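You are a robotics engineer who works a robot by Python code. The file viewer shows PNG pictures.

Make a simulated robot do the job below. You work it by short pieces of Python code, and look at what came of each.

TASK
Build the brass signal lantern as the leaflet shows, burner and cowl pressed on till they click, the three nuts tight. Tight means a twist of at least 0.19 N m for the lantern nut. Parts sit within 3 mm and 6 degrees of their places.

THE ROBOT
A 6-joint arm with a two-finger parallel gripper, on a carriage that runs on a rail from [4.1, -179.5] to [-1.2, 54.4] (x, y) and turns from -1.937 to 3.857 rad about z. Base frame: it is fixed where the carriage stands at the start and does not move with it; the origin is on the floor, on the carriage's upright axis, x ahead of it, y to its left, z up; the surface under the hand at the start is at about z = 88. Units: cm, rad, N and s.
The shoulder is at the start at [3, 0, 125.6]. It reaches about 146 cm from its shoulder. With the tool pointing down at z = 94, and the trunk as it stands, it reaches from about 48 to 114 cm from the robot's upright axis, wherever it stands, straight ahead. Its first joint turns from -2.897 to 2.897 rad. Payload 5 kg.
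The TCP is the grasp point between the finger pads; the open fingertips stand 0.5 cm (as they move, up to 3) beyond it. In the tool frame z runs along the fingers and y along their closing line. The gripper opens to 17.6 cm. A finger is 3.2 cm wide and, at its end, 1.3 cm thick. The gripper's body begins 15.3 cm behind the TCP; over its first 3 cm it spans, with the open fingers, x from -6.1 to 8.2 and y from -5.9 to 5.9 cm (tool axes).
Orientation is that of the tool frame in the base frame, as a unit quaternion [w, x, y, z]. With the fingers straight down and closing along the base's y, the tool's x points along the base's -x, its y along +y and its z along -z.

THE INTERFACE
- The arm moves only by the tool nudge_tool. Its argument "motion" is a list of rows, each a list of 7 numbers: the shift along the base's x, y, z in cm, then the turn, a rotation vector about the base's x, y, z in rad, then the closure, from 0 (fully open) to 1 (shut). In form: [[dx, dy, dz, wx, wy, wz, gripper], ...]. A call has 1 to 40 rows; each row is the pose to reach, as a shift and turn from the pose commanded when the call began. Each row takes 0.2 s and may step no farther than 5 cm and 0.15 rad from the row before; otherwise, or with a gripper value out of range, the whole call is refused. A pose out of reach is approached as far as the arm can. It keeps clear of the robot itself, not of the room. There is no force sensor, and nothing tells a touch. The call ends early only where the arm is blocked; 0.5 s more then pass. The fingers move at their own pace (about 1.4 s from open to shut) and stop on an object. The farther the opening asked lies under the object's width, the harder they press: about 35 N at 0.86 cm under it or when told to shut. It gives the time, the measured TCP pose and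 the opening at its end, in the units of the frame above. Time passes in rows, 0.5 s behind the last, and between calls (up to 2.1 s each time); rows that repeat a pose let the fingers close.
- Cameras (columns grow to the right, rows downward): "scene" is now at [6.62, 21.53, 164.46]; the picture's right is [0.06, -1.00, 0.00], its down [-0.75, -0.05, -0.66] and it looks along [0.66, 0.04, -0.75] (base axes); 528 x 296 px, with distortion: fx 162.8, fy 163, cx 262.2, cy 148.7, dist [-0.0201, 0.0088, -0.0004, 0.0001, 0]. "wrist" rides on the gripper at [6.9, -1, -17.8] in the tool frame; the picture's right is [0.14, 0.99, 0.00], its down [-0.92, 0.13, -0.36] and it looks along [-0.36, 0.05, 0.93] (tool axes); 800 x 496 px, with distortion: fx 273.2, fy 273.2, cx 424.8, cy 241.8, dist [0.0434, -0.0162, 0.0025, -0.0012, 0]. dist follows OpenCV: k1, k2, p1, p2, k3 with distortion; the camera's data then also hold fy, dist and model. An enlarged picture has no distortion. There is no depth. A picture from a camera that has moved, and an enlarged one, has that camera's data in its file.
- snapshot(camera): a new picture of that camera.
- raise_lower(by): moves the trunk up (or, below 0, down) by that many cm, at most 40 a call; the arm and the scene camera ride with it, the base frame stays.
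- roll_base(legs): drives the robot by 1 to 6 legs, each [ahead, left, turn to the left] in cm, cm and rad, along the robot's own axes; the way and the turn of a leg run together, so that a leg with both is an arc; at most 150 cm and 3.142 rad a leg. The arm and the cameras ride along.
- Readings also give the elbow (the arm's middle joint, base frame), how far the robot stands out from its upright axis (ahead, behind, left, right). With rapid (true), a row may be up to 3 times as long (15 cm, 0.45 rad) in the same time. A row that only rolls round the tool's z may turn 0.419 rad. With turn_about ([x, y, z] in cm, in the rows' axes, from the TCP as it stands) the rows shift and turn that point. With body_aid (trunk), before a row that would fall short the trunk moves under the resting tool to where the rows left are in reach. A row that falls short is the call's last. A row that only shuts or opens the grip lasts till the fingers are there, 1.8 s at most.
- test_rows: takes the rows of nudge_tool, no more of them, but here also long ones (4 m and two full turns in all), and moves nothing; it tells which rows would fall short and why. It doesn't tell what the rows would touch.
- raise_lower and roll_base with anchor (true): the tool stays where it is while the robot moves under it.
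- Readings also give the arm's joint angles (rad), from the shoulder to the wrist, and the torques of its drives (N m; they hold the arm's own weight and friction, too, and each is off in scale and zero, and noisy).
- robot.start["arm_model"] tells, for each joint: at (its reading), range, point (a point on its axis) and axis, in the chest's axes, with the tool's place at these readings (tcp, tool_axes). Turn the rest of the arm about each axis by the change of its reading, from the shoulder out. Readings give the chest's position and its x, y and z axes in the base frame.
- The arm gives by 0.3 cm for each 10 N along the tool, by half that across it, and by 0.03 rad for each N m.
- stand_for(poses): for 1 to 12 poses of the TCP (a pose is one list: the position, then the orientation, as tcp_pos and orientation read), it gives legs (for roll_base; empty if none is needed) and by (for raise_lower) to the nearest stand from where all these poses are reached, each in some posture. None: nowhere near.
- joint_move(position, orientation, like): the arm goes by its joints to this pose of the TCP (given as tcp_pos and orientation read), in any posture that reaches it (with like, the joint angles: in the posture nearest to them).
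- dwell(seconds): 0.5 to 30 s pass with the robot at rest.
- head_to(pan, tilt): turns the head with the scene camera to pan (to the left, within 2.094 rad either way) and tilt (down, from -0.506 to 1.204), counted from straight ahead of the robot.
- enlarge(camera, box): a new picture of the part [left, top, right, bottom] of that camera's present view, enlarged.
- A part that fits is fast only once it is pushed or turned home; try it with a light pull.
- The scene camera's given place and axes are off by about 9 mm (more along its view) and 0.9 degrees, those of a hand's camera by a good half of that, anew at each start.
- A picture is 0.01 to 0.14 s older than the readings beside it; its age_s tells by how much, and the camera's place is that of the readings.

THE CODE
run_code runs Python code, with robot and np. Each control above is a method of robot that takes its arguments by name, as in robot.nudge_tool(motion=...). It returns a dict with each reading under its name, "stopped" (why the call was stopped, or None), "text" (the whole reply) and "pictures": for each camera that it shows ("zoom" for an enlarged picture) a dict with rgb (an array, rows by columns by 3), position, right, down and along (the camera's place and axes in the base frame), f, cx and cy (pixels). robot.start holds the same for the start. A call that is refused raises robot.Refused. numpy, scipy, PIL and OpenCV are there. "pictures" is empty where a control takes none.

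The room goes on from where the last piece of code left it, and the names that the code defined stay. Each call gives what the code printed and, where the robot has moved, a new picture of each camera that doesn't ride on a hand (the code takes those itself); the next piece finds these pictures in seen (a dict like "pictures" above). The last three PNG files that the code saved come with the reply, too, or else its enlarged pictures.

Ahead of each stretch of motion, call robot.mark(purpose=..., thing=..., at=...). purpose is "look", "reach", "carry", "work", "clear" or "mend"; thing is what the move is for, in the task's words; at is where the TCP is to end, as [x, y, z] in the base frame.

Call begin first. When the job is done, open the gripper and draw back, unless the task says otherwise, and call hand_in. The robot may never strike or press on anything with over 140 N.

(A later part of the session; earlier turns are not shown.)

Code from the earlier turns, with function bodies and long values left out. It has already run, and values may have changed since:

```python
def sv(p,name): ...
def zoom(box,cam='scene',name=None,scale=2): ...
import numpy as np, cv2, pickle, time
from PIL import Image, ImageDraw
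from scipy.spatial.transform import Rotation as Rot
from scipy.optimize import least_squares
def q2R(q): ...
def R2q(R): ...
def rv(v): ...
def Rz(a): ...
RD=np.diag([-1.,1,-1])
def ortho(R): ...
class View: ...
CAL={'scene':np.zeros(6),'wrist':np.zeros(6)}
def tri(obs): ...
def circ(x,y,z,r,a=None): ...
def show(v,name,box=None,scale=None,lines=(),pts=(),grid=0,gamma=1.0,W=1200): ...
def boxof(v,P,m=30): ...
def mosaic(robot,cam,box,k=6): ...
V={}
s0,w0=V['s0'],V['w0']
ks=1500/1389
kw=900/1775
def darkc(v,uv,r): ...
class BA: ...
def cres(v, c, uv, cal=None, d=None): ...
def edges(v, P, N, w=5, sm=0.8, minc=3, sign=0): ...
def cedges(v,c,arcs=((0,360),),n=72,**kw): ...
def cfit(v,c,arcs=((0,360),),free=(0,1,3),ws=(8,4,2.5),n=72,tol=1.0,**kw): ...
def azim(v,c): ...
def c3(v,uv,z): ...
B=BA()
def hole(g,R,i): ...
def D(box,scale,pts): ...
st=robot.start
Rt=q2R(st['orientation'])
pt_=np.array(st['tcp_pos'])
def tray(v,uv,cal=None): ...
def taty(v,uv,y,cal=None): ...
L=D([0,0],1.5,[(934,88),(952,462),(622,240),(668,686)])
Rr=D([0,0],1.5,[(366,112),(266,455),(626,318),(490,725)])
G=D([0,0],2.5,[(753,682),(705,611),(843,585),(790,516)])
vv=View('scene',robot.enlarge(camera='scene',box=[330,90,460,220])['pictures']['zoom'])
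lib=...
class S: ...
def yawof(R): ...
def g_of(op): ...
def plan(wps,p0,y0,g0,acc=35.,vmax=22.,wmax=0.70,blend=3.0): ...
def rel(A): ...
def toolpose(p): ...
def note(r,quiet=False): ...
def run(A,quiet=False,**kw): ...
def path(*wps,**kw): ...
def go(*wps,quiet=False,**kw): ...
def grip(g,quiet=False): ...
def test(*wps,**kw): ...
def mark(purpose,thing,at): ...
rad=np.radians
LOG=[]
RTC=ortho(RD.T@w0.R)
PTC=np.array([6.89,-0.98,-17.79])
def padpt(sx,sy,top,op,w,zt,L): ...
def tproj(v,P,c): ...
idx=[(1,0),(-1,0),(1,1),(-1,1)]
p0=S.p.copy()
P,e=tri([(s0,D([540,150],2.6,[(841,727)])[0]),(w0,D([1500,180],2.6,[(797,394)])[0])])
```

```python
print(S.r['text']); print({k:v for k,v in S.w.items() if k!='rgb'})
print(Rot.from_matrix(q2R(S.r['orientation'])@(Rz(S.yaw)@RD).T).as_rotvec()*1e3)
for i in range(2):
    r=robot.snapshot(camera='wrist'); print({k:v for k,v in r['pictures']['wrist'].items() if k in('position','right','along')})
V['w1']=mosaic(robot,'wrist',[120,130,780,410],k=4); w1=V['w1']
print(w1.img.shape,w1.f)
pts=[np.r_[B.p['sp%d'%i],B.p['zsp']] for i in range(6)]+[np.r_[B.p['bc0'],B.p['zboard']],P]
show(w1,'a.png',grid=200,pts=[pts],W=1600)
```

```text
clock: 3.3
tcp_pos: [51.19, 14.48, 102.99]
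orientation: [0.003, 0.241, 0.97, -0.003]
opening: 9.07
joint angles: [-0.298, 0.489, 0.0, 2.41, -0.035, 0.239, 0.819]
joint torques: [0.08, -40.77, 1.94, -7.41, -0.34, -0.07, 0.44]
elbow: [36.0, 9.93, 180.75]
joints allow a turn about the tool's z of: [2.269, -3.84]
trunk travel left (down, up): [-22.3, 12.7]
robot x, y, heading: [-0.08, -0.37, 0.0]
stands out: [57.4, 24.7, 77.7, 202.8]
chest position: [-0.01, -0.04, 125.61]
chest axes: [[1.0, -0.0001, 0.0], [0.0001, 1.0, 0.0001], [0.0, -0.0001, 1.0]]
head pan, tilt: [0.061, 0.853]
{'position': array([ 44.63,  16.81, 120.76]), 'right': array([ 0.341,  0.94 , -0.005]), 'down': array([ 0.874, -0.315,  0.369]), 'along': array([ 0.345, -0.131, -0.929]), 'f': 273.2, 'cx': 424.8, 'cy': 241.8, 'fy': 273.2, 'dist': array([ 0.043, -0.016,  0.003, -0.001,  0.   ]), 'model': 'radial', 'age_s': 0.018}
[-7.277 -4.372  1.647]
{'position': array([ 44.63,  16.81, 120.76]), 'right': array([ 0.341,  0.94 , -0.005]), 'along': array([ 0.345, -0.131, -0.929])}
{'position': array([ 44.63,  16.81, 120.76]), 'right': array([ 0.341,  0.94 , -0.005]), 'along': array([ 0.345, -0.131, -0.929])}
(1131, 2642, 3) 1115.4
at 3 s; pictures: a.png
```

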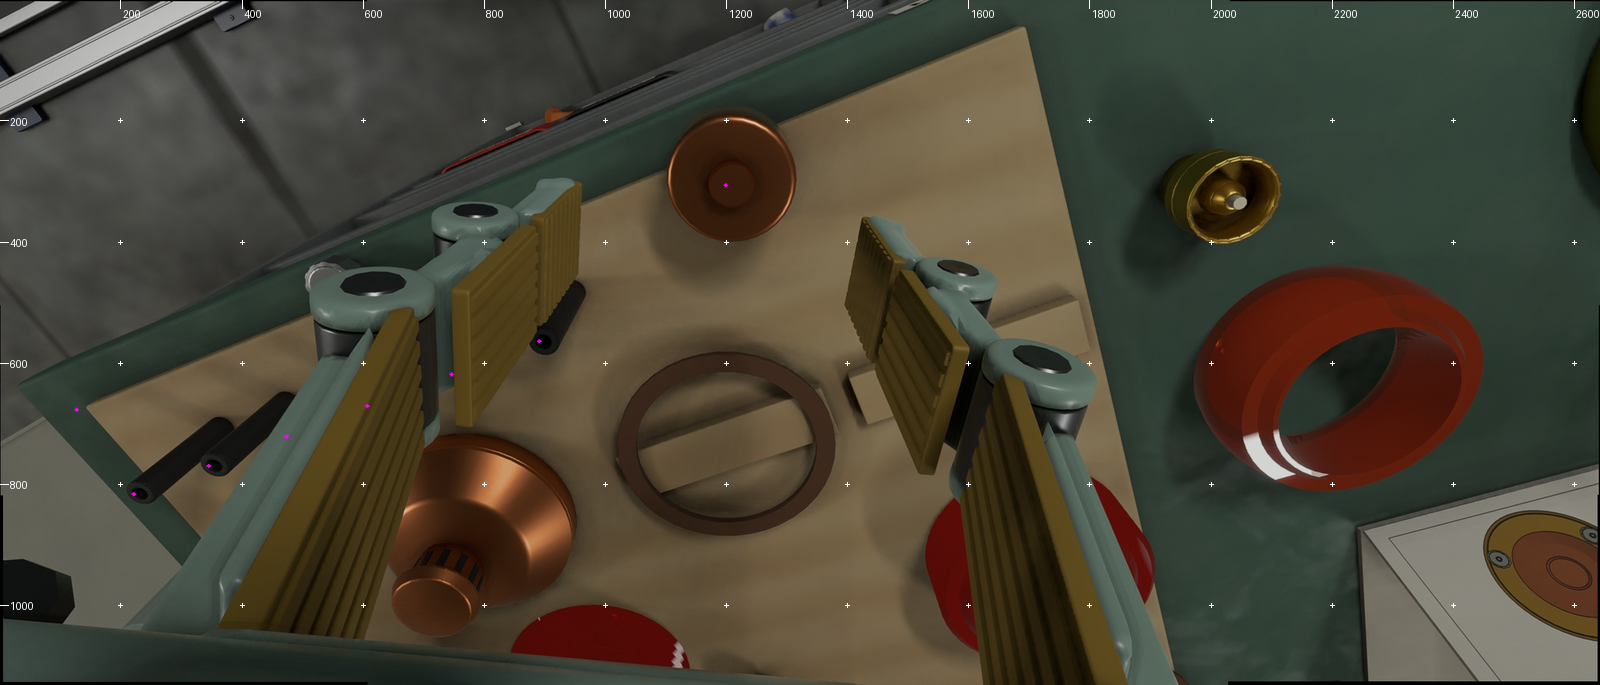

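```python
lib = r'''
def lres(v,A,Bp,uv,cal=None,d=None):
    a,b=v.proj(np.array([A,Bp]),cal,d); t=(b-a)/np.linalg.norm(b-a); return (uv-a)@np.array([t[1],-t[0]])
def ledges(v,A,Bp,t0=0,t1=1,n=40,ws=(14,4),tol=1.,**kw):
    A=np.array(A,float);Bp=np.array(Bp,float); P=A+np.linspace(t0,t1,n)[:,None]*(Bp-A)
    nn=np.cross(Bp-A,v.pose()[0]-A); nn/=np.linalg.norm(nn)
    e=edges(v,P,P+.05*nn,w=ws[0],**kw)
    if len(e)<4: return e
    best=None; rng=np.random.default_rng(0)
    for _ in range(200):
        i,j=rng.choice(len(e),2,replace=False); t=e[j]-e[i]; t/=np.linalg.norm(t)+1e-9; k=np.abs((e-e[i])@[t[1],-t[0]])<tol
        if best is None or k.sum()>best.sum(): best=k
    return e[best]
def addline(B,n,name,keys,fn,uv,sig=.7,neff=6):
    v=V[n]; w=min(1,np.sqrt(neff/len(uv)))
    B.add(f'{n}|{name}',['c:'+v.cam,'d:'+n]+list(keys),lambda c,d,*a:lres(v,*fn(*a),uv,c,d)/sig*w)
def addcirc(B,n,name,keys,fn,arcs=((0,360),),sig=.7,neff=12,init=None,free=(0,1,3),**kw):
    v=V[n]; c0=np.array(fn(*[B.p[k] for k in keys]) if init is None else init,float); c,e,rms=cfit(v,c0,arcs,free=free,**kw)
    print(n,name,'fit',c,'d',c-c0,len(e),round(rms,2))
    if len(e)>=5: B.ci(n,name,keys,fn,e,sig,neff)
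    EP.setdefault(n,{})[name]=e
    return c
EP={}
def eps(n): return [np.concatenate(list(EP[n].values()))]
def bcorner(b,z,i):
    # b: x0,y0 (near right corner), angle, depth, width ; i: 0 near right,1 far right,2 far left,3 near left
    u=np.array([np.cos(b[2]),np.sin(b[2])]); w=np.array([-u[1],u[0]])
    return np.r_[b[:2]+u*b[3]*(i%4 in(1,2))+w*b[4]*(i%4 in(2,3)),z]
def addboard(B,n,i,t0=0.02,t1=.98,sig=.8,**kw):
    fn=lambda b,z:(bcorner(b,z,i),bcorner(b,z,i+1)); e=ledges(V[n],*fn(B.p['board'],B.p['zboard']),t0,t1,**kw)
    print(n,'board',i,len(e),np.round(np.percentile(lres(V[n],*fn(B.p['board'],B.p['zboard']),e),[0,100]),1) if len(e) else '')
    if len(e)>=4: addline(B,n,'board%d'%i,['board','zboard'],fn,e,sig); EP.setdefault(n,{})['board%d'%i]=e
'''
open('lib3.py','w').write(lib); exec(lib)
k1=1600/2642
B.view('w1',(.06,.06,.06,.002,.002,.002))
for i,uv in((0,(544,342)),(4,(214,466)),(5,(141,494))):
    B.pt('w1','sp%d'%i,['sp%d'%i,'zsp'],lambda a,z:np.r_[a,z],darkc(w1,D([0,0],k1,uv),14),1.2)
B.pt('w1','bc0',['bc0','zboard'],lambda a,z:np.r_[a,z],D([0,0],k1,(86,407)),2.5)
B.par('fount',[51.06,14.5]);B.par('zspig',[93.1])
for n,uv,sg in(('s0',D([540,150],2.6,(841,727)),1),('w0',D([1500,180],2.6,(797,394)),1.5),('w1',D([0,0],k1,(731,185)),3)): B.pt(n,'spig',['fount','zspig'],lambda a,z:np.r_[a,z],uv,sg)
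B.par('burner',[59.5,35.5]);B.par('zwick',[92])
for n,uv,sg in(('s0',D([540,150],2.6,(248,491)),.7),('w1',D([0,0],k1,(1240,203)),2)): B.pt(n,'wick',['burner','zwick'],lambda a,z:np.r_[a,z],uv,sg)
B.solve();B.pr('c:','d:','z','Rrod','fount','burner');B.rep(1.5)
b0=B.p['bc0'];b1=B.p['bc1'];b3=w1.atz(D([0,0],k1,(1025,27)),B.p['zboard'][0])[:2]
B.par('board',[*b0,np.arctan2(*(b1-b0)[::-1]),np.linalg.norm(b1-b0),np.linalg.norm(b3-b0)]);print(B.p['board'])
for n,i,t0,t1 in(('s0',0,.02,.98),('s0',1,.02,.98),('s0',2,.02,.98),('w0',3,.05,.98),('w0',2,.45,.9),('w0',1,.02,.45),('w0',0,.02,.98),('w1',2,.55,.99),('w1',0,.01,.2)):
    addboard(B,n,i,t0,t1,sig=.4 if n=='s0' else (2 if (n,i)==('w0',0) else .8),n_=None) if 0 else None
```

```text
cost 77.2 its 3
c:scene [ 0.2553 -0.0448 -0.4617  0.0014  0.0143 -0.01  ] +- [0.1749 0.163  0.2098 0.0017 0.0019 0.0012]
c:wrist [ 0.7288  0.0647 -0.5458  0.0024 -0.0038  0.0128] +- [0.0333 0.06   0.1483 0.0018 0.0014 0.0008]
d:s0 [ 0.0024  0.0053 -0.0014 -0.0002  0.0001  0.0002] +- [0.0196 0.0196 0.0197 0.0005 0.0004 0.0005]
d:w0 [ 0.0114  0.0339  0.0041 -0.0015  0.0001  0.0002] +- [0.0375 0.0352 0.0374 0.0009 0.0009 0.0009]
zsp [94.465] +- [0.17]
Rrod [7.344] +- [0.023]
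znut [90.077] +- [0.179]
zboard [88.752] +- [0.2]
zfoot [89.303] +- [0.361]
d:w1 [-0.0202 -0.0192 -0.0107  0.0005 -0.0018  0.0001] +- [0.0563 0.0537 0.0548 0.0017 0.0016 0.0013]
fount [51.133 14.655] +- [0.075 0.087]
zspig [92.978] +- [0.185]
burner [60.334 35.746] +- [0.181 0.172]
zwick [91.574] +- [0.313]
   prior:c:scene 6 1.91 [ 0.511 -0.09  -0.577  0.139  1.428 -0.997]
   prior:c:wrist 6 3.54 [ 2.429  0.216 -1.213  0.402 -0.627  2.133]
   prior:d:w0 6 1.79 [ 0.284  0.847  0.103 -1.539  0.106  0.185]
   pad17-1 8 4.22 
   pad171 8 4.73 
   pad17scene 8 2.09 
[ 51.179 -24.439   0.023  55.436  53.712]
at 3 s; pictures: none, as the robot has not moved
```

```python
V['w1L']=mosaic(robot,'wrist',[290,190,420,272]); V['w1R']=mosaic(robot,'wrist',[440,205,570,287])
im=Image.new('RGB',(1600,800)); im.paste(show(V['w1L'],None,box=[50,0,550,500],grid=50,scale=1.6,gamma=.7),(0,0)); im.paste(show(V['w1R'],None,box=[100,0,600,500],grid=50,scale=1.6,gamma=.7),(800,0)); im.save('a.png')
V['w1B']=mosaic(robot,'wrist',[590,170,720,250]); show(V['w1B'],'b.png',box=[0,50,450,400],grid=50,scale=2.5,gamma=.7)
show(w1,'c.png',box=[1940,410,2480,840],grid=50,scale=2,gamma=.7)
```

```text
at 3 s; pictures: a.png, b.png, c.png
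```

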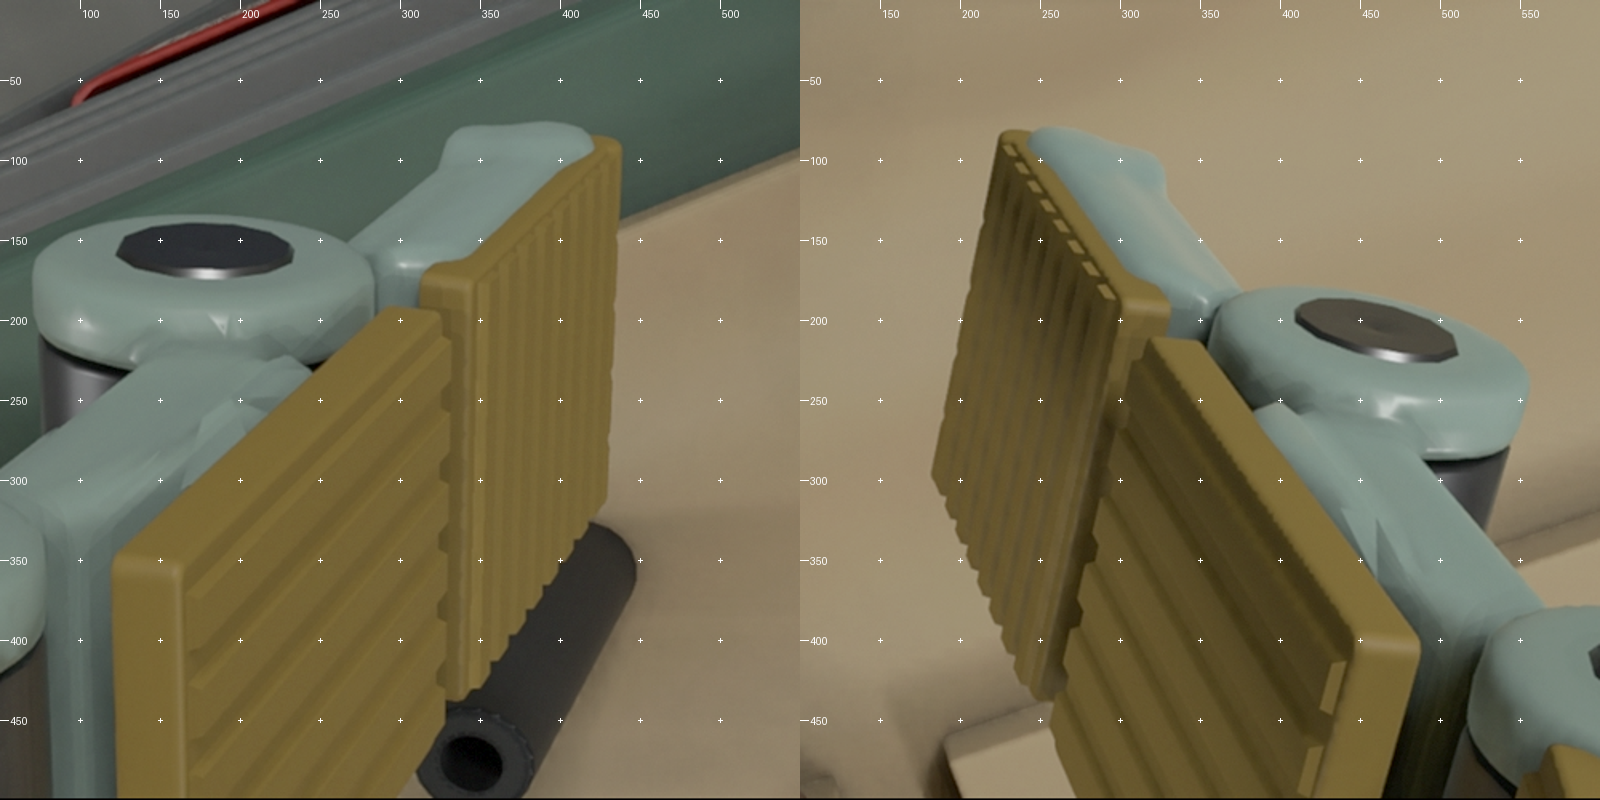

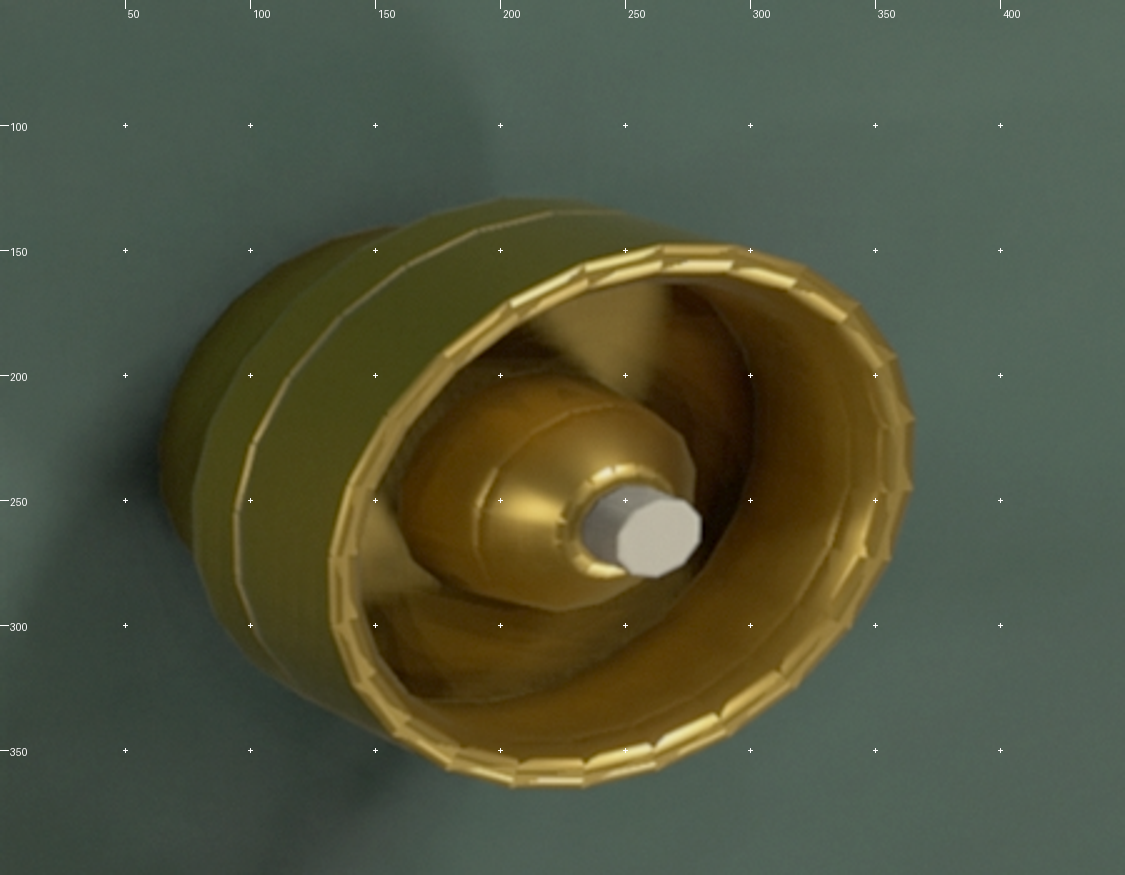

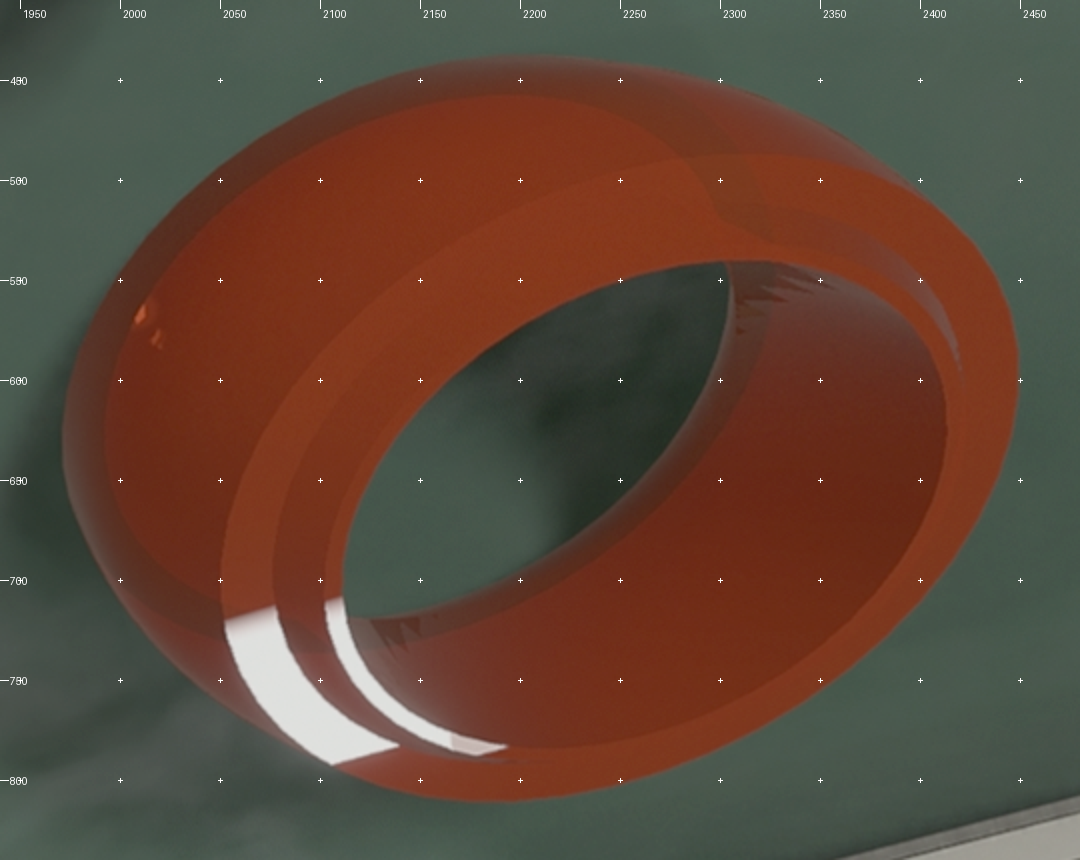

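```python
L1=D([50,0],1.6,[(622,145),(607,497),(475,280),(470,697)]);R1=D([100,0],1.6,np.array([(998,138),(931,474),(1122,300),(1038,697)])-[800,0])
def addpads(tag,op,zt,vL,uL,vR,uR):
    B.par('f'+tag,[op,zt]);B.prior('f'+tag,[op,zt],[.1,1.])
    for v,uvs,sy in((vL,uL,-1),(vR,uR,1)):
        B.add('pad'+tag+str(sy),['c:wrist','pad','f'+tag],lambda c,p,f,v=v,uvs=uvs,sy=sy:((tproj(v,np.array([padpt(sx,sy,t,f[0],p[0],f[1],p[1]) for sx,t in idx]),c)-uvs)/3.).ravel())
addpads('9',9.07,2.5,V['w1L'],L1,V['w1R'],R1)
for v,uvs,sy in((V['w0L'],L,-1),(V['w0R'],Rr,1)):
    B.add('pad17'+str(sy),['c:wrist','pad','f17'],lambda c,p,f,v=v,uvs=uvs,sy=sy:((tproj(v,np.array([padpt(sx,sy,t,f[0],p[0],f[1],p[1]) for sx,t in idx]),c)-uvs)/3.).ravel())
for n,i,t0,t1 in(('s0',0,.02,.98),('s0',1,.02,.98),('s0',2,.02,.98),('w0',3,.05,.98),('w0',2,.45,.9),('w0',1,.02,.45),('w0',0,.02,.98),('w1',2,.55,.99),('w1',0,.01,.2)):
    addboard(B,n,i,t0,t1,sig=.4 if n=='s0' else (2 if (n,i)==('w0',0) else .8),ws=(5 if n=='s0' else 9,))
c=c3(w1,D([0,0],k1,[(617,445),(727,351),(836,445),(727,535)]),90.4);print(c, c3(w1,D([0,0],k1,[(637,445),(727,371),(816,445),(727,519)]),90.4))
c2=c3(w0,D([0,0],kw,[(547,445),(670,306),(748,375),(620,491)]),90.4);print(c2)
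show(w1,'a.png',box=[980,540,1440,920],grid=50,lines=[circ(*c)],gamma=.7)
show(w0,'b.png',box=[1030,570,1520,1000],grid=50,lines=[circ(*c)],gamma=.7)
```

```text
s0 board 0 35 [-0.5  0.9]
s0 board 1 32 [-0.8  0.8]
s0 board 2 36 [0.5 2.6]
w0 board 3 33 [-2.7 -0.8]
w0 board 2 27 [0.6 3.5]
w0 board 1 33 [-0.8  1.4]
w0 board 0 35 [-3.  -1.7]
w1 board 2 40 [-0.2  1.5]
w1 board 0 31 [-0.2  1.5]
[65.368  8.922 90.4    5.988] [65.372  8.923 90.4    4.859]
[65.642  8.158 90.4    6.015]
at 3 s; pictures: a.png, b.png
```

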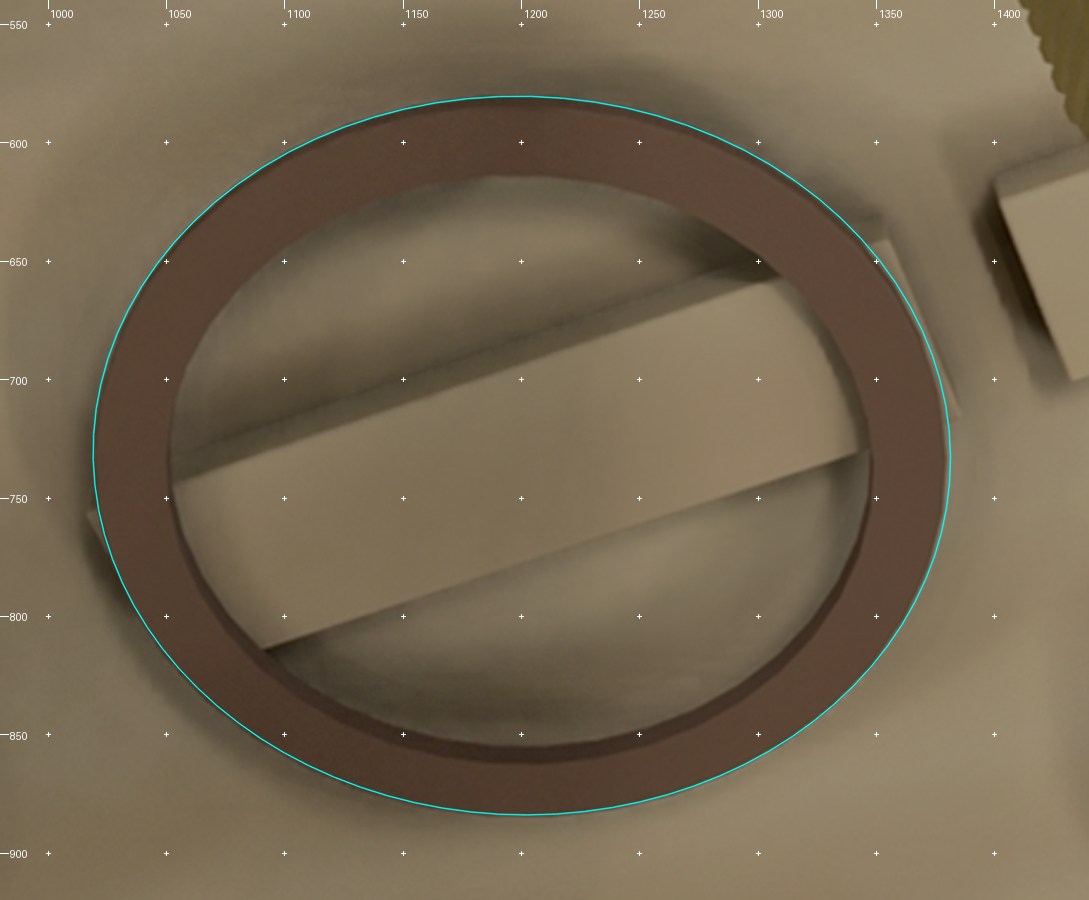

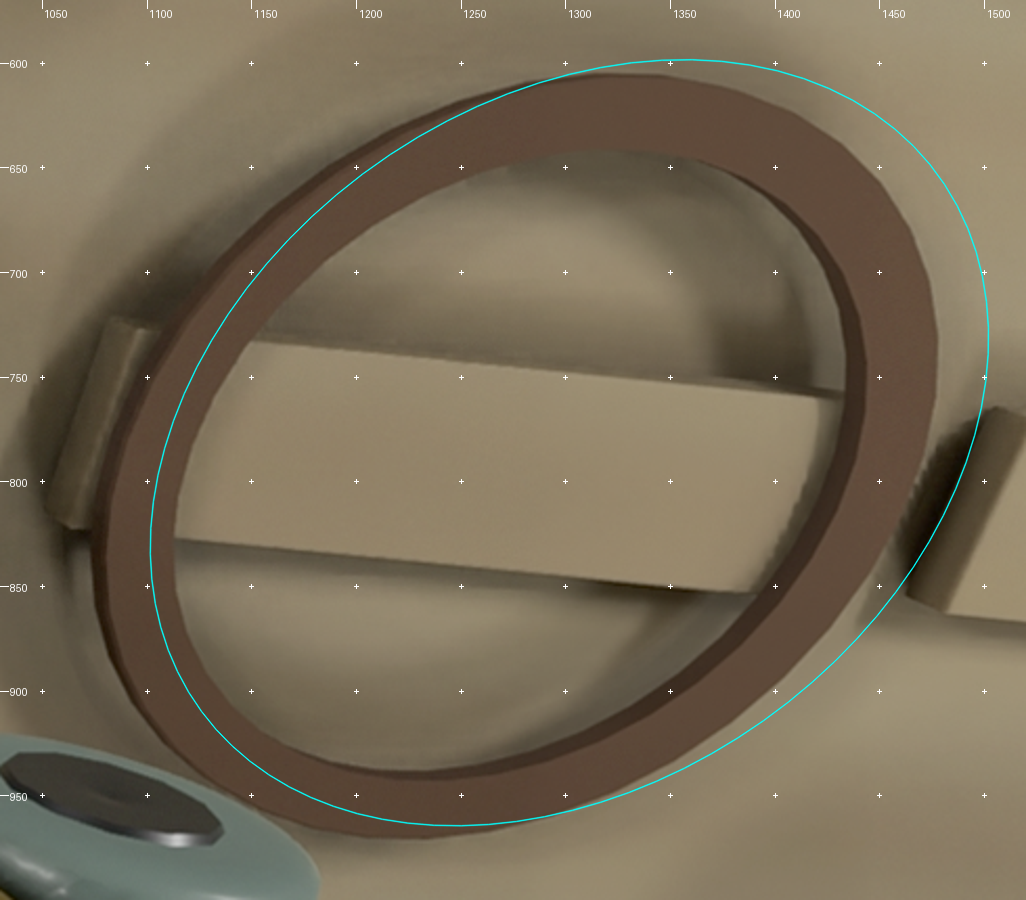

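```python
lib=r'''
def ringfit(v,c,dims,skip=(),ws=(10,4,2.5),free=(0,1),tol=1.2,parts='OoIi',n=80,half=75,**kw):
    """flat ring: c=(x,y,ztop), dims=(rout,rin,thickness). Outline arcs only."""
    c=np.array(c[:3],float); free=list(free)
    def C(c,k): return {'O':[c[0],c[1],c[2],dims[0]],'o':[c[0],c[1],c[2]-dims[2],dims[0]],'I':[c[0],c[1],c[2],dims[1]],'i':[c[0],c[1],c[2]-dims[2],dims[1]]}[k]
    for w in ws:
        a=azim(v,c); dist=np.linalg.norm(v.pose()[0][:2]-c[:2]); E={}
        ho=np.degrees(np.arccos(min(1,dims[0]/dist))); hi=np.degrees(np.arccos(min(1,dims[1]/dist)))
        for k in parts:
            arc={'O':(a+ho+5,a+360-ho-5),'o':(a-ho+5,a+ho-5),'I':(a-hi+5,a+hi-5),'i':(a+hi+5,a+360-hi-5)}[k]
            if arc[1]-arc[0]<10: continue
            e=cedges(v,C(c,k),[arc],n,w=w,**kw)
            if len(e) and skip:
                P=v.atz(e,C(c,k)[2]); an=np.degrees(np.arctan2(P[:,1]-c[1],P[:,0]-c[0])); keep=np.ones(len(e),bool)
                for s0_,s1_ in skip: keep&=((an-s0_)%360>(s1_-s0_))
                e=e[keep]
            if len(e): E[k]=e
        def f(x):
            cc=c.copy(); cc[free]=x; return np.concatenate([cres(v,C(cc,k),e) for k,e in E.items()])
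        c[free]=least_squares(f,c[free],loss='cauchy',f_scale=max(.7,w/5)).x
    out={}
    for k,e in E.items():
        r=cres(v,C(c,k),e); m=np.median(r); kk=np.abs(r-m)<tol
        if kk.sum()>=4: out[k]=e[kk]
    return c,out,{k:(len(e),round(float(np.median(cres(v,C(c,k),e))),1)) for k,e in out.items()}
def addring(B,n,pk,dk,sig=.7,init=None,**kw):
    v=V[n]; c0=B.p[pk][:3].copy() if init is None else np.array(init,float); c,E,info=ringfit(v,c0,B.p[dk],**kw); print(n,pk,c,c-c0,info)
    B.drop(f'{n}|{pk}:')
    for k,e in E.items():
        fn=lambda p,d,k=k:[p[0],p[1],p[2]-(d[2] if k in'oi' else 0),d[0] if k in'Oo' else d[1]]
        B.ci(n,pk+':'+k,[pk,dk],fn,e,sig,5); EP.setdefault(n,{})[pk+k]=e
    return c
'''
open('lib4.py','w').write(lib); exec(lib)
B.solve()
B.par('gA',[65.3,9.0,89.7]);B.par('gdim',[6.0,4.88,.4])
addring(B,'w1','gA','gdim');addring(B,'w0','gA','gdim');addring(B,'s0','gA','gdim',sig=.4,ws=(5,2.5,2))
c=c3(s0,np.array([(781,122),(835,87),(889,123),(835,158)])/ks,89.1);print(c)
B.par('gB',c[:3]);addring(B,'s0','gB','gdim',sig=.4,ws=(4,2.5,2))
B.add('gBz',['gB','gdim','zboard'],lambda g,d,z:(g[2]-d[2]-z)/.02)
g=B.p['guard'];print(c3(w0,D([0,0],kw,[(530,750),(400,849),(345,822)]),g[2]),c3(w0,D([0,0],kw,[(336,770),(430,707),(500,740)]),g[2]))
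B.par('guarddim',[8.4,6.5,.5]);addring(B,'w0','guard','guarddim');addring(B,'s0','guard','guarddim',sig=.4,ws=(4,2.5,2))
B.solve();B.pr('c:','d:','z','R','g','f','pad','board','top');B.rep(2.5)
show(w0,'a.png',pts=eps('w0'));show(s0,'b.png',box=[680,50,1389,520],pts=eps('s0'),W=1400)
```

```text
cost 97.9 its 4
w1 gA [65.367  8.918 89.7  ] [ 0.067 -0.082  0.   ] {'O': (4, -0.4), 'o': (8, 0.6), 'i': (10, 1.0)}
w0 gA [65.803  9.026 89.7  ] [0.503 0.026 0.   ] {'O': (9, -0.1), 'o': (9, -0.1), 'I': (5, 1.4), 'i': (20, 0.1)}
s0 gA [66.086  8.701 89.7  ] [ 0.786 -0.299  0.   ] {'O': (38, 0.4), 'o': (35, 0.3), 'I': (26, 1.1), 'i': (27, 1.2)}
[96.982 24.905 89.1    6.033]
s0 gB [97.081 25.021 89.1  ] [0.099 0.116 0.   ] {'O': (39, 0.1), 'o': (36, 0.0), 'I': (34, 0.7), 'i': (38, 0.8)}
[97.102  4.077 90.523  7.554] [96.558  2.944 90.523  6.429]
w0 guard [96.459  2.968 90.523] [0.063 0.041 0.   ] {'o': (24, -0.2), 'I': (34, 0.1), 'i': (5, 0.8)}
s0 guard [96.399  2.937 90.523] [0.004 0.01  0.   ] {'O': (39, -1.1), 'o': (34, -0.5), 'I': (35, -0.3), 'i': (34, -0.7)}
cost 418.3 its 10
c:scene [ 0.0325  0.1521 -1.0185  0.0016  0.0124 -0.0124] +- [0.1264 0.1343 0.1793 0.001  0.0012 0.0011]
c:wrist [ 0.6318  0.0117 -0.5244 -0.0004  0.0004  0.0126] +- [0.026  0.0554 0.145  0.0012 0.0011 0.001 ]
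d:s0 [ 0.002   0.0061 -0.0019 -0.0003  0.0001  0.0002] +- [0.0196 0.0195 0.0197 0.0005 0.0004 0.0005]
d:w0 [ 0.003   0.0209  0.0569 -0.0002 -0.001  -0.0013] +- [0.0372 0.0345 0.0353 0.0009 0.0009 0.0008]
zsp [94.208] +- [0.163]
Rrod [7.4] +- [0.019]
guard [96.514  3.19  90.221  0.024] +- [0.107 0.071 0.172 0.002]
top [ 97.886 -14.327  89.043   0.024] +- [0.119 0.059 0.176 0.002]
znut [89.782] +- [0.17]
zboard [88.491] +- [0.174]
zfoot [89.013] +- [0.34]
pad [3.101 4.176] +- [0.021 0.034]
f17 [17.593  0.564] +- [0.067 0.137]
d:w1 [-0.0116  0.0132 -0.1297 -0.0049  0.0034  0.0069] +- [0.056  0.0531 0.0447 0.0014 0.0012 0.0011]
fount [51.046 14.873] +- [0.07  0.085]
zspig [92.761] +- [0.174]
zwick [91.062] +- [0.25]
board [ 51.109 -24.485   0.025  55.819  54.074] +- [0.055 0.05  0.001 0.133 0.112]
f9 [9.172 2.842] +- [0.045 0.145]
gA [65.676  8.996 89.709] +- [0.063 0.059 0.167]
gdim [6.048 4.934 0.335] +- [0.014 0.013 0.026]
gB [96.982 25.426 88.832] +- [0.133 0.106 0.177]
guarddim [8.288 6.536 0.619] +- [0.027 0.018 0.032]
   prior:c:wrist 6 3.2 [ 2.106  0.039 -1.165 -0.069  0.063  2.099]
   prior:d:w1 6 5.06 [-0.193  0.22  -2.161 -2.455  1.708  3.445]
   w1|sp0 2 12.45 [  1.016 -12.406]
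   w1|sp4 2 6.98 [ 0.208 -6.975]
   w1|sp5 2 5.7 [-0.358 -5.685]
   w1|spig 2 5.23 [-0.661 -5.192]
   s0|wick 2 8.57 [-0.608 -8.544]
   pad9-1 8 3.6 
   pad91 8 4.03 
   pad17-1 8 3.42 
   pad171 8 3.14 
   w1|gA:O 4 2.71 [-0.264 -1.363 -0.453 -2.285]
   w1|gA:o 8 3.27 
   w0|gA:o 9 4.05 
   w0|gA:I 5 3.21 [-0.365 -0.445  1.213  1.167 -2.673]
   w0|gA:i 20 4.45 
   s0|gA:O 38 3.57 
   s0|gA:i 27 4.86 
   w0|guard:I 34 2.94 
   w0|guard:i 5 6.64 [ 1.752  3.937  4.433  2.418 -0.125]
at 3 s; pictures: a.png, b.png
```

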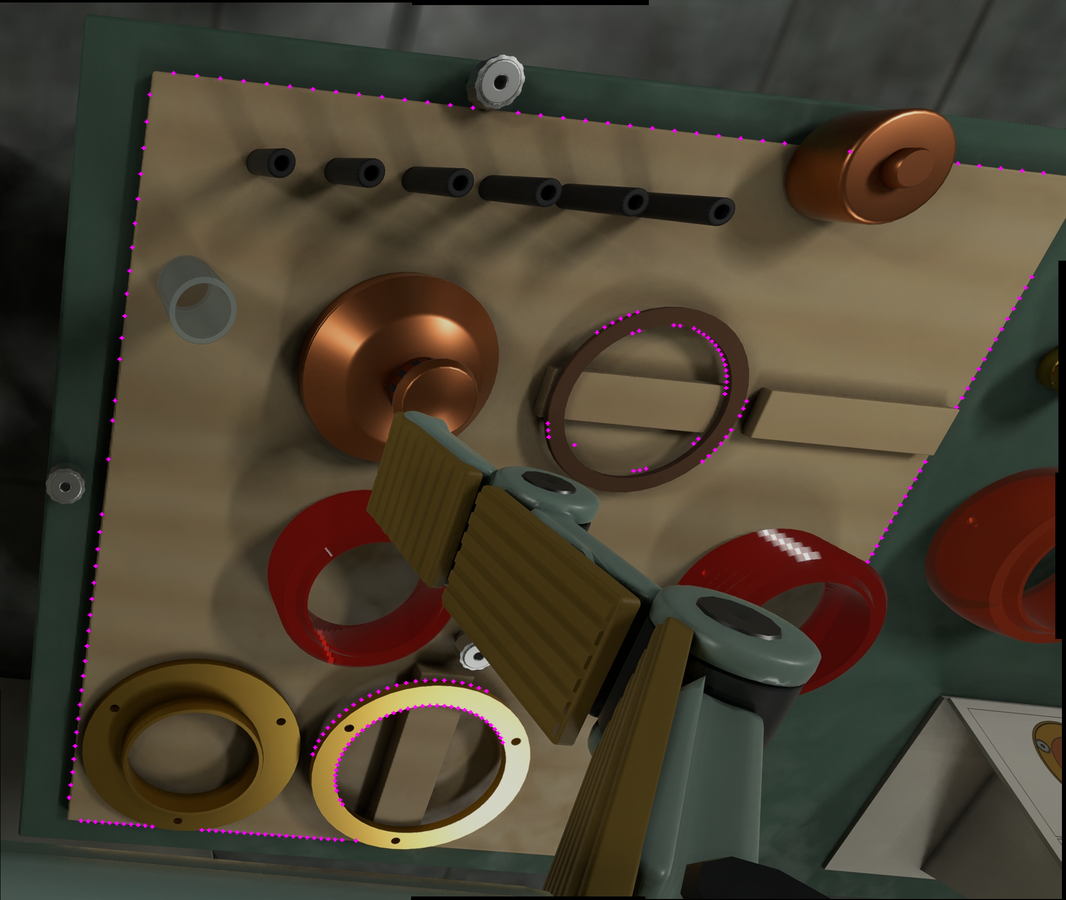

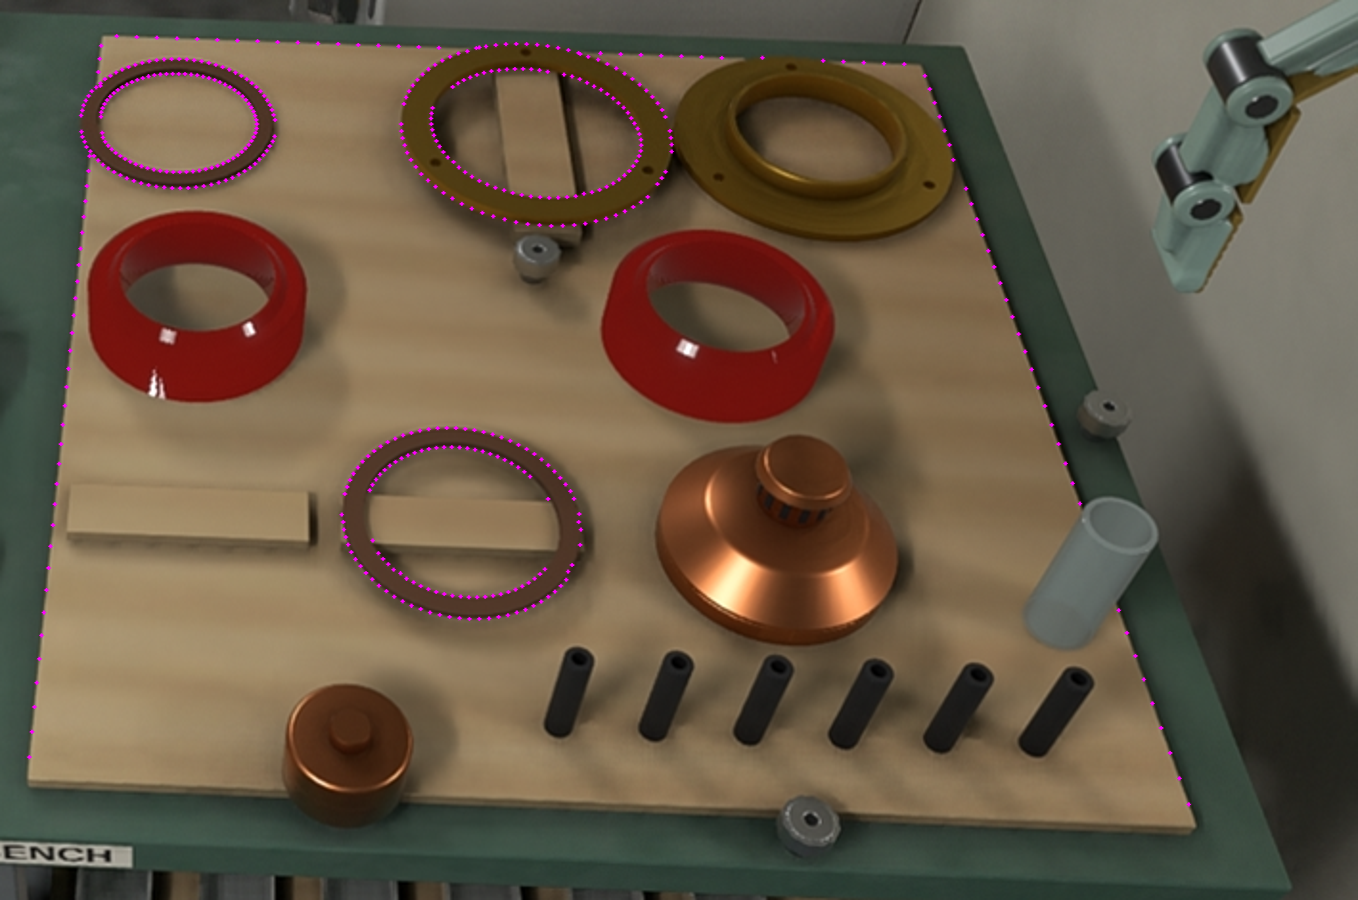

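```python
B.drop('w1|gA');B.drop('w0|gA');B.drop('w0|guard:');B.solve();print(B.p['gA'])
for n in('w1','w0'):
    for k in list(EP[n]):
        if k.startswith(('gA','guard')): EP[n].pop(k)
addring(B,'w1','gA','gdim',ws=(14,6,3));addring(B,'w0','gA','gdim',ws=(14,6,3));B.solve()
addring(B,'w1','gA','gdim',ws=(4,3));addring(B,'w0','gA','gdim',ws=(4,3));addring(B,'w0','guard','guarddim',ws=(4,3),parts='OoI',tol=1.5)
B.solve();B.pr('c:','d:','z','R','g','f','pad','board','top','b');B.rep(2.5)
show(w1,'a.png',box=[980,540,1440,920],pts=eps('w1'),gamma=.7)
show(w0,'b.png',box=[100,1250,1100,1720],pts=eps('w0'),gamma=.7,grid=50,W=1500)
```

```text
cost 111.9 its 4
[65.912  8.695 89.886]
w1 gA [65.909  8.7   89.886] [-0.003  0.004  0.   ] {'O': (41, -0.1), 'o': (30, -0.1), 'I': (25, 0.8), 'i': (41, 0.5)}
w0 gA [65.902  8.724 89.886] [-0.01   0.029  0.   ] {'O': (36, -0.1), 'o': (25, -0.2), 'I': (30, 0.6), 'i': (39, 0.6)}
cost 121.3 its 3
w1 gA [65.908  8.713 89.923] [0.    0.002 0.   ] {'O': (43, -0.1), 'o': (31, -0.1), 'I': (27, 0.1), 'i': (42, 0.1)}
w0 gA [65.907  8.71  89.923] [-0.    -0.001  0.   ] {'O': (36, -0.1), 'o': (25, -0.1), 'I': (30, -0.0), 'i': (40, 0.1)}
w0 guard [96.435  2.947 90.536] [0.017 0.012 0.   ] {'O': (41, 0.3), 'o': (26, 0.5), 'I': (34, -0.1)}
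cost 124.4 its 2
c:scene [ 0.4334  0.1056 -0.5807  0.0038  0.0118 -0.0097] +- [0.124  0.1313 0.1775 0.001  0.0012 0.0011]
c:wrist [ 0.7129 -0.0106 -0.5031 -0.0018 -0.0034  0.0124] +- [0.0258 0.055  0.1449 0.0011 0.0011 0.001 ]
d:s0 [ 0.0041  0.0039 -0.003  -0.0001  0.0003  0.0001] +- [0.0196 0.0195 0.0197 0.0005 0.0004 0.0005]
d:w0 [ 0.0178  0.0331  0.0079 -0.0014 -0.0001  0.0001] +- [0.0371 0.0343 0.035  0.0009 0.0009 0.0008]
zsp [94.428] +- [0.162]
Rrod [7.362] +- [0.018]
guard [96.423  2.937 90.534  0.023] +- [0.105 0.069 0.171 0.002]
top [ 97.795 -14.467  89.357   0.022] +- [0.117 0.058 0.175 0.002]
znut [90.022] +- [0.17]
zboard [88.687] +- [0.173]
bc0 [ 51.297 -24.453] +- [0.069 0.069]
bc1 [106.951 -23.154] +- [0.192 0.113]
base [ 62.969  62.708 103.23   -0.494] +- [0.236 0.221 0.288 0.004]
zfoot [89.447] +- [0.337]
pad [3.099 4.16 ] +- [0.021 0.034]
f17 [17.576  0.553] +- [0.067 0.137]
d:w1 [-0.0197 -0.0241 -0.0013 -0.0002 -0.0007  0.0008] +- [0.0558 0.0526 0.0441 0.0013 0.0012 0.001 ]
fount [51.221 14.653] +- [0.067 0.083]
zspig [92.914] +- [0.173]
burner [60.505 35.833] +- [0.141 0.14 ]
zwick [91.435] +- [0.245]
board [ 51.237 -24.494   0.023  55.723  53.769] +- [0.054 0.05  0.001 0.13  0.11 ]
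f9 [9.156 2.82 ] +- [0.045 0.144]
gA [65.909  8.713 89.921] +- [0.062 0.058 0.167]
gdim [6.048 5.002 0.342] +- [0.014 0.012 0.026]
gB [97.188 25.057 89.028] +- [0.13  0.104 0.175]
guarddim [8.253 6.458 0.594] +- [0.022 0.019 0.028]
   prior:c:wrist 6 3.41 [ 2.376 -0.035 -1.118 -0.3   -0.564  2.073]
   pad9-1 8 3.39 
   pad91 8 4.46 
   pad17-1 8 3.27 
   pad171 8 3.58
at 3 s; pictures: a.png, b.png
```

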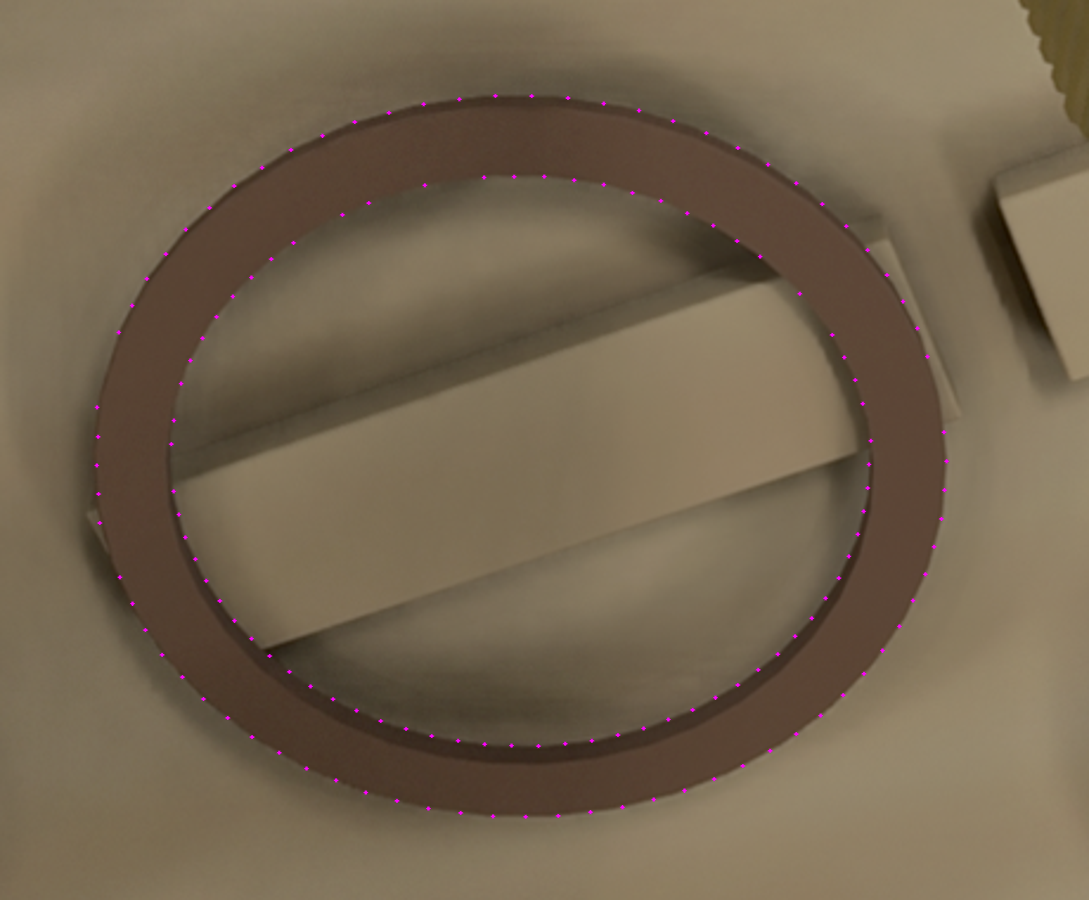

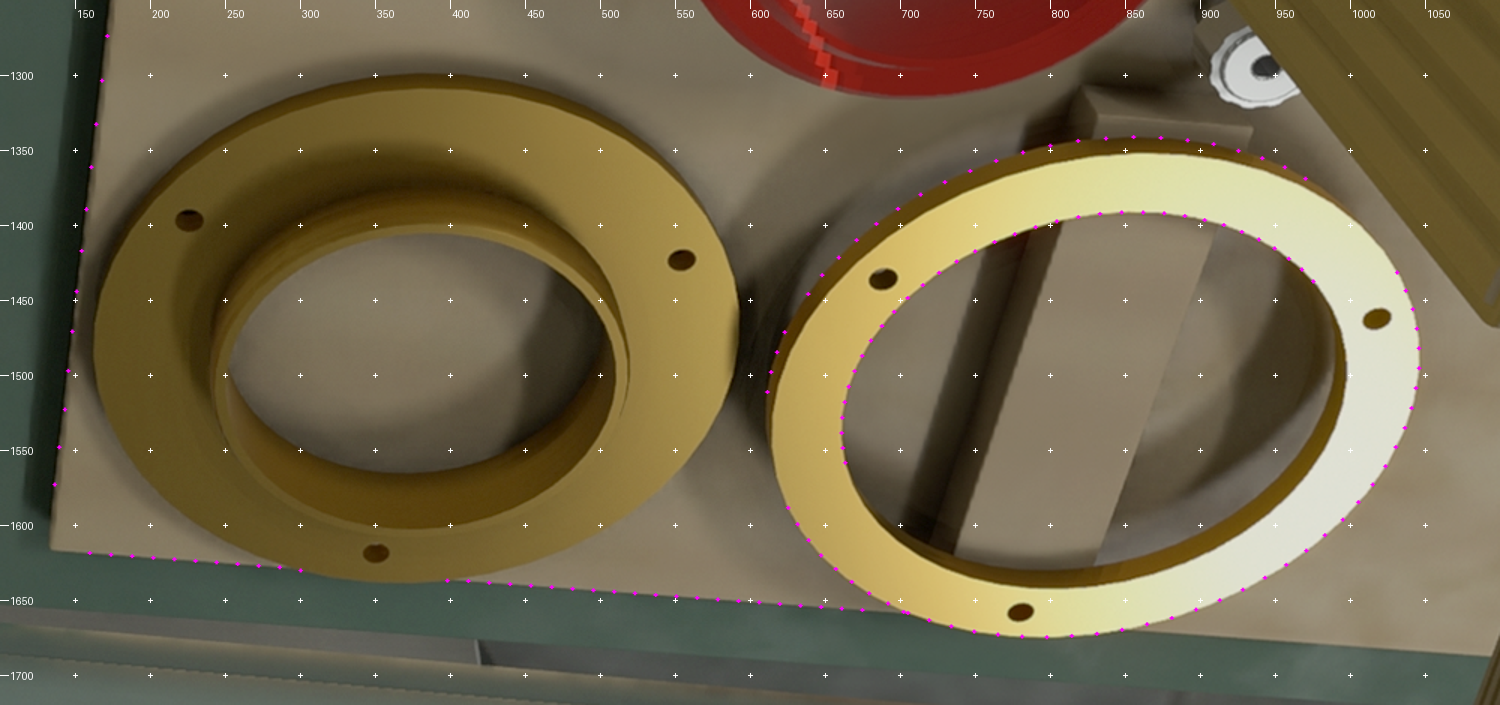

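```python
def truetool(v):
    o,R=v.pose(); c=CAL['wrist']; Rt=R@(RTC@rv(c[3:])).T; return o-Rt@(PTC+RTC@c[:3]),Rt
print(truetool(w0)[0],truetool(w1)[0])
err=truetool(w1)[0]-S.p
tg=np.r_[B.p['fount'],93.05]
mark('reach','fount',tg)
go(dict(p=tg-err*[1,1,0],g=g_of(7.6),v=12))
V['w2']=mosaic(robot,'wrist',[350,190,500,300],k=4); show(V['w2'],'a.png',grid=50,gamma=.7,lines=[circ(*B.p['fount'],B.p['zspig'][0],.88),circ(*B.p['fount'],91.95,2.9)])
sv(S.w,'w.png')
```

```text
[ 62.997 -26.387 113.225] [ 51.242  14.303 103.016]
t=5.0 cmd=[51.041 14.875 93.05 ] yaw=-28.0 meas=[50.958 14.801 92.995] err=[-0.083 -0.074 -0.055] rot_err(mrad)=[-1.6  4.5  1.5] tcp=[51.05, 14.82, 92.92] open=7.66 stopped=None
   q=[-0.3, 0.682, 0.0, 2.428, -0.028, 0.035, 0.815] tq=[0.22, -47.92, 2.58, -3.6, 0.12, 0.09, 0.04] chest=125.61
at 5 s; pictures: scene, a.png, w.png
```

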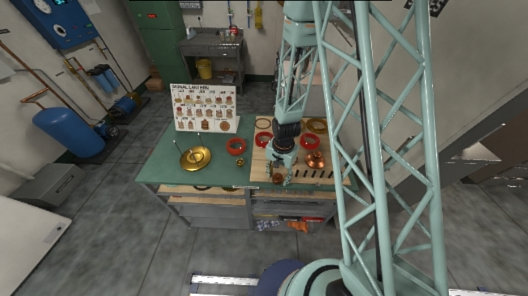

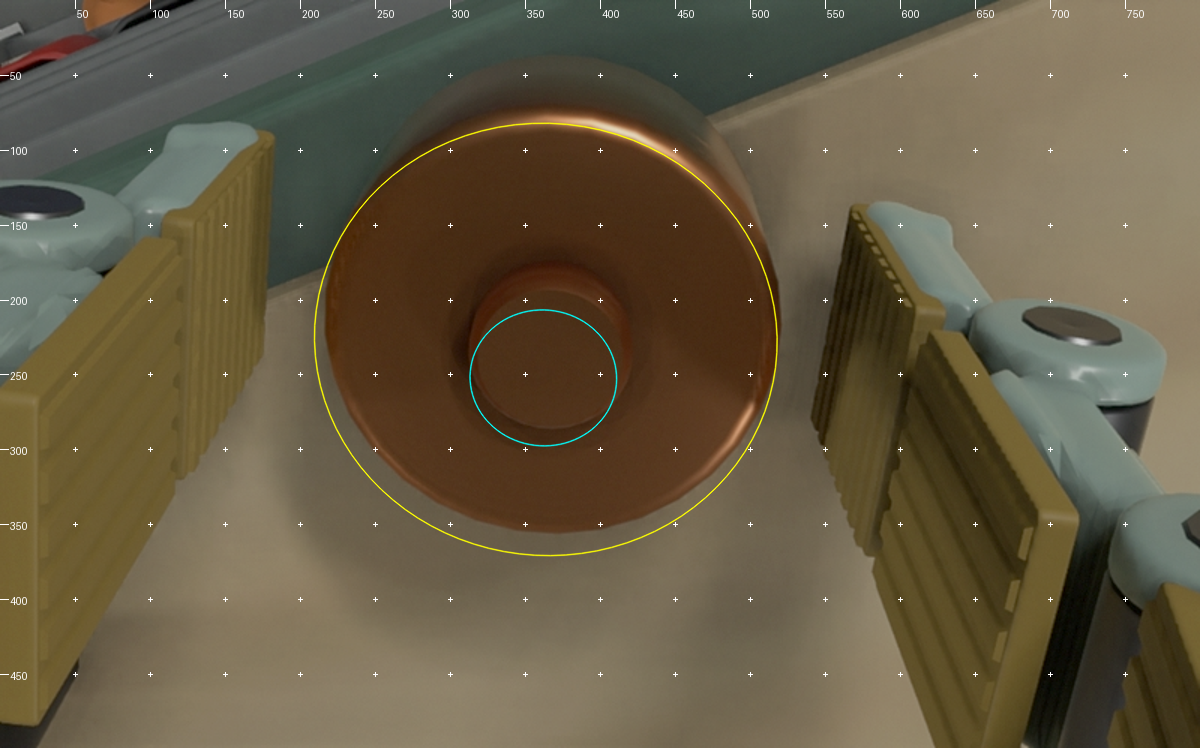

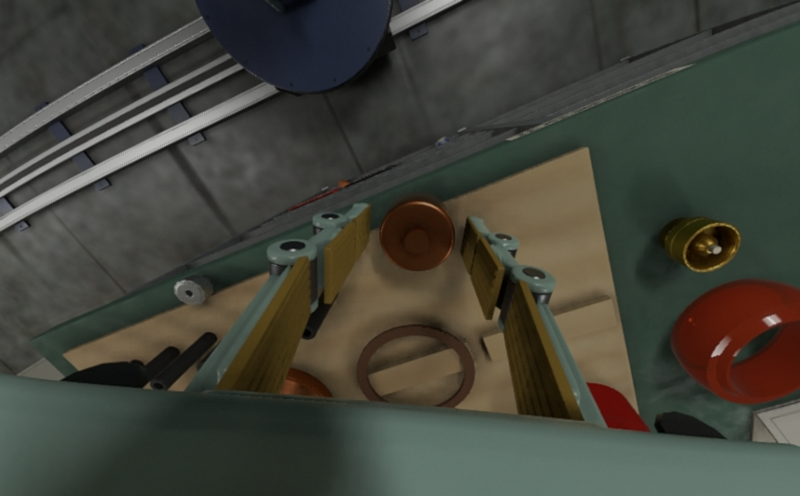

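```python
V['w2']=mosaic(robot,'wrist',[30,140,770,415],k=4); w2=V['w2']; print(w2.img.shape)
pts=[np.r_[B.p['sp%d'%i],B.p['zsp']] for i in range(6)]+[bcorner(B.p['board'],B.p['zboard'],i) for i in (0,3)]+[np.r_[B.p['nutA'],B.p['znut']],np.r_[B.p['burner'],B.p['zwick']],np.r_[B.p['fount'],B.p['zspig']]]
show(w2,'a.png',grid=200,pts=[pts],lines=[circ(*B.p['gA'],6.05)],W=1600,gamma=.8)
```

```text
(1115, 2971, 3)
at 5 s; pictures: a.png
```

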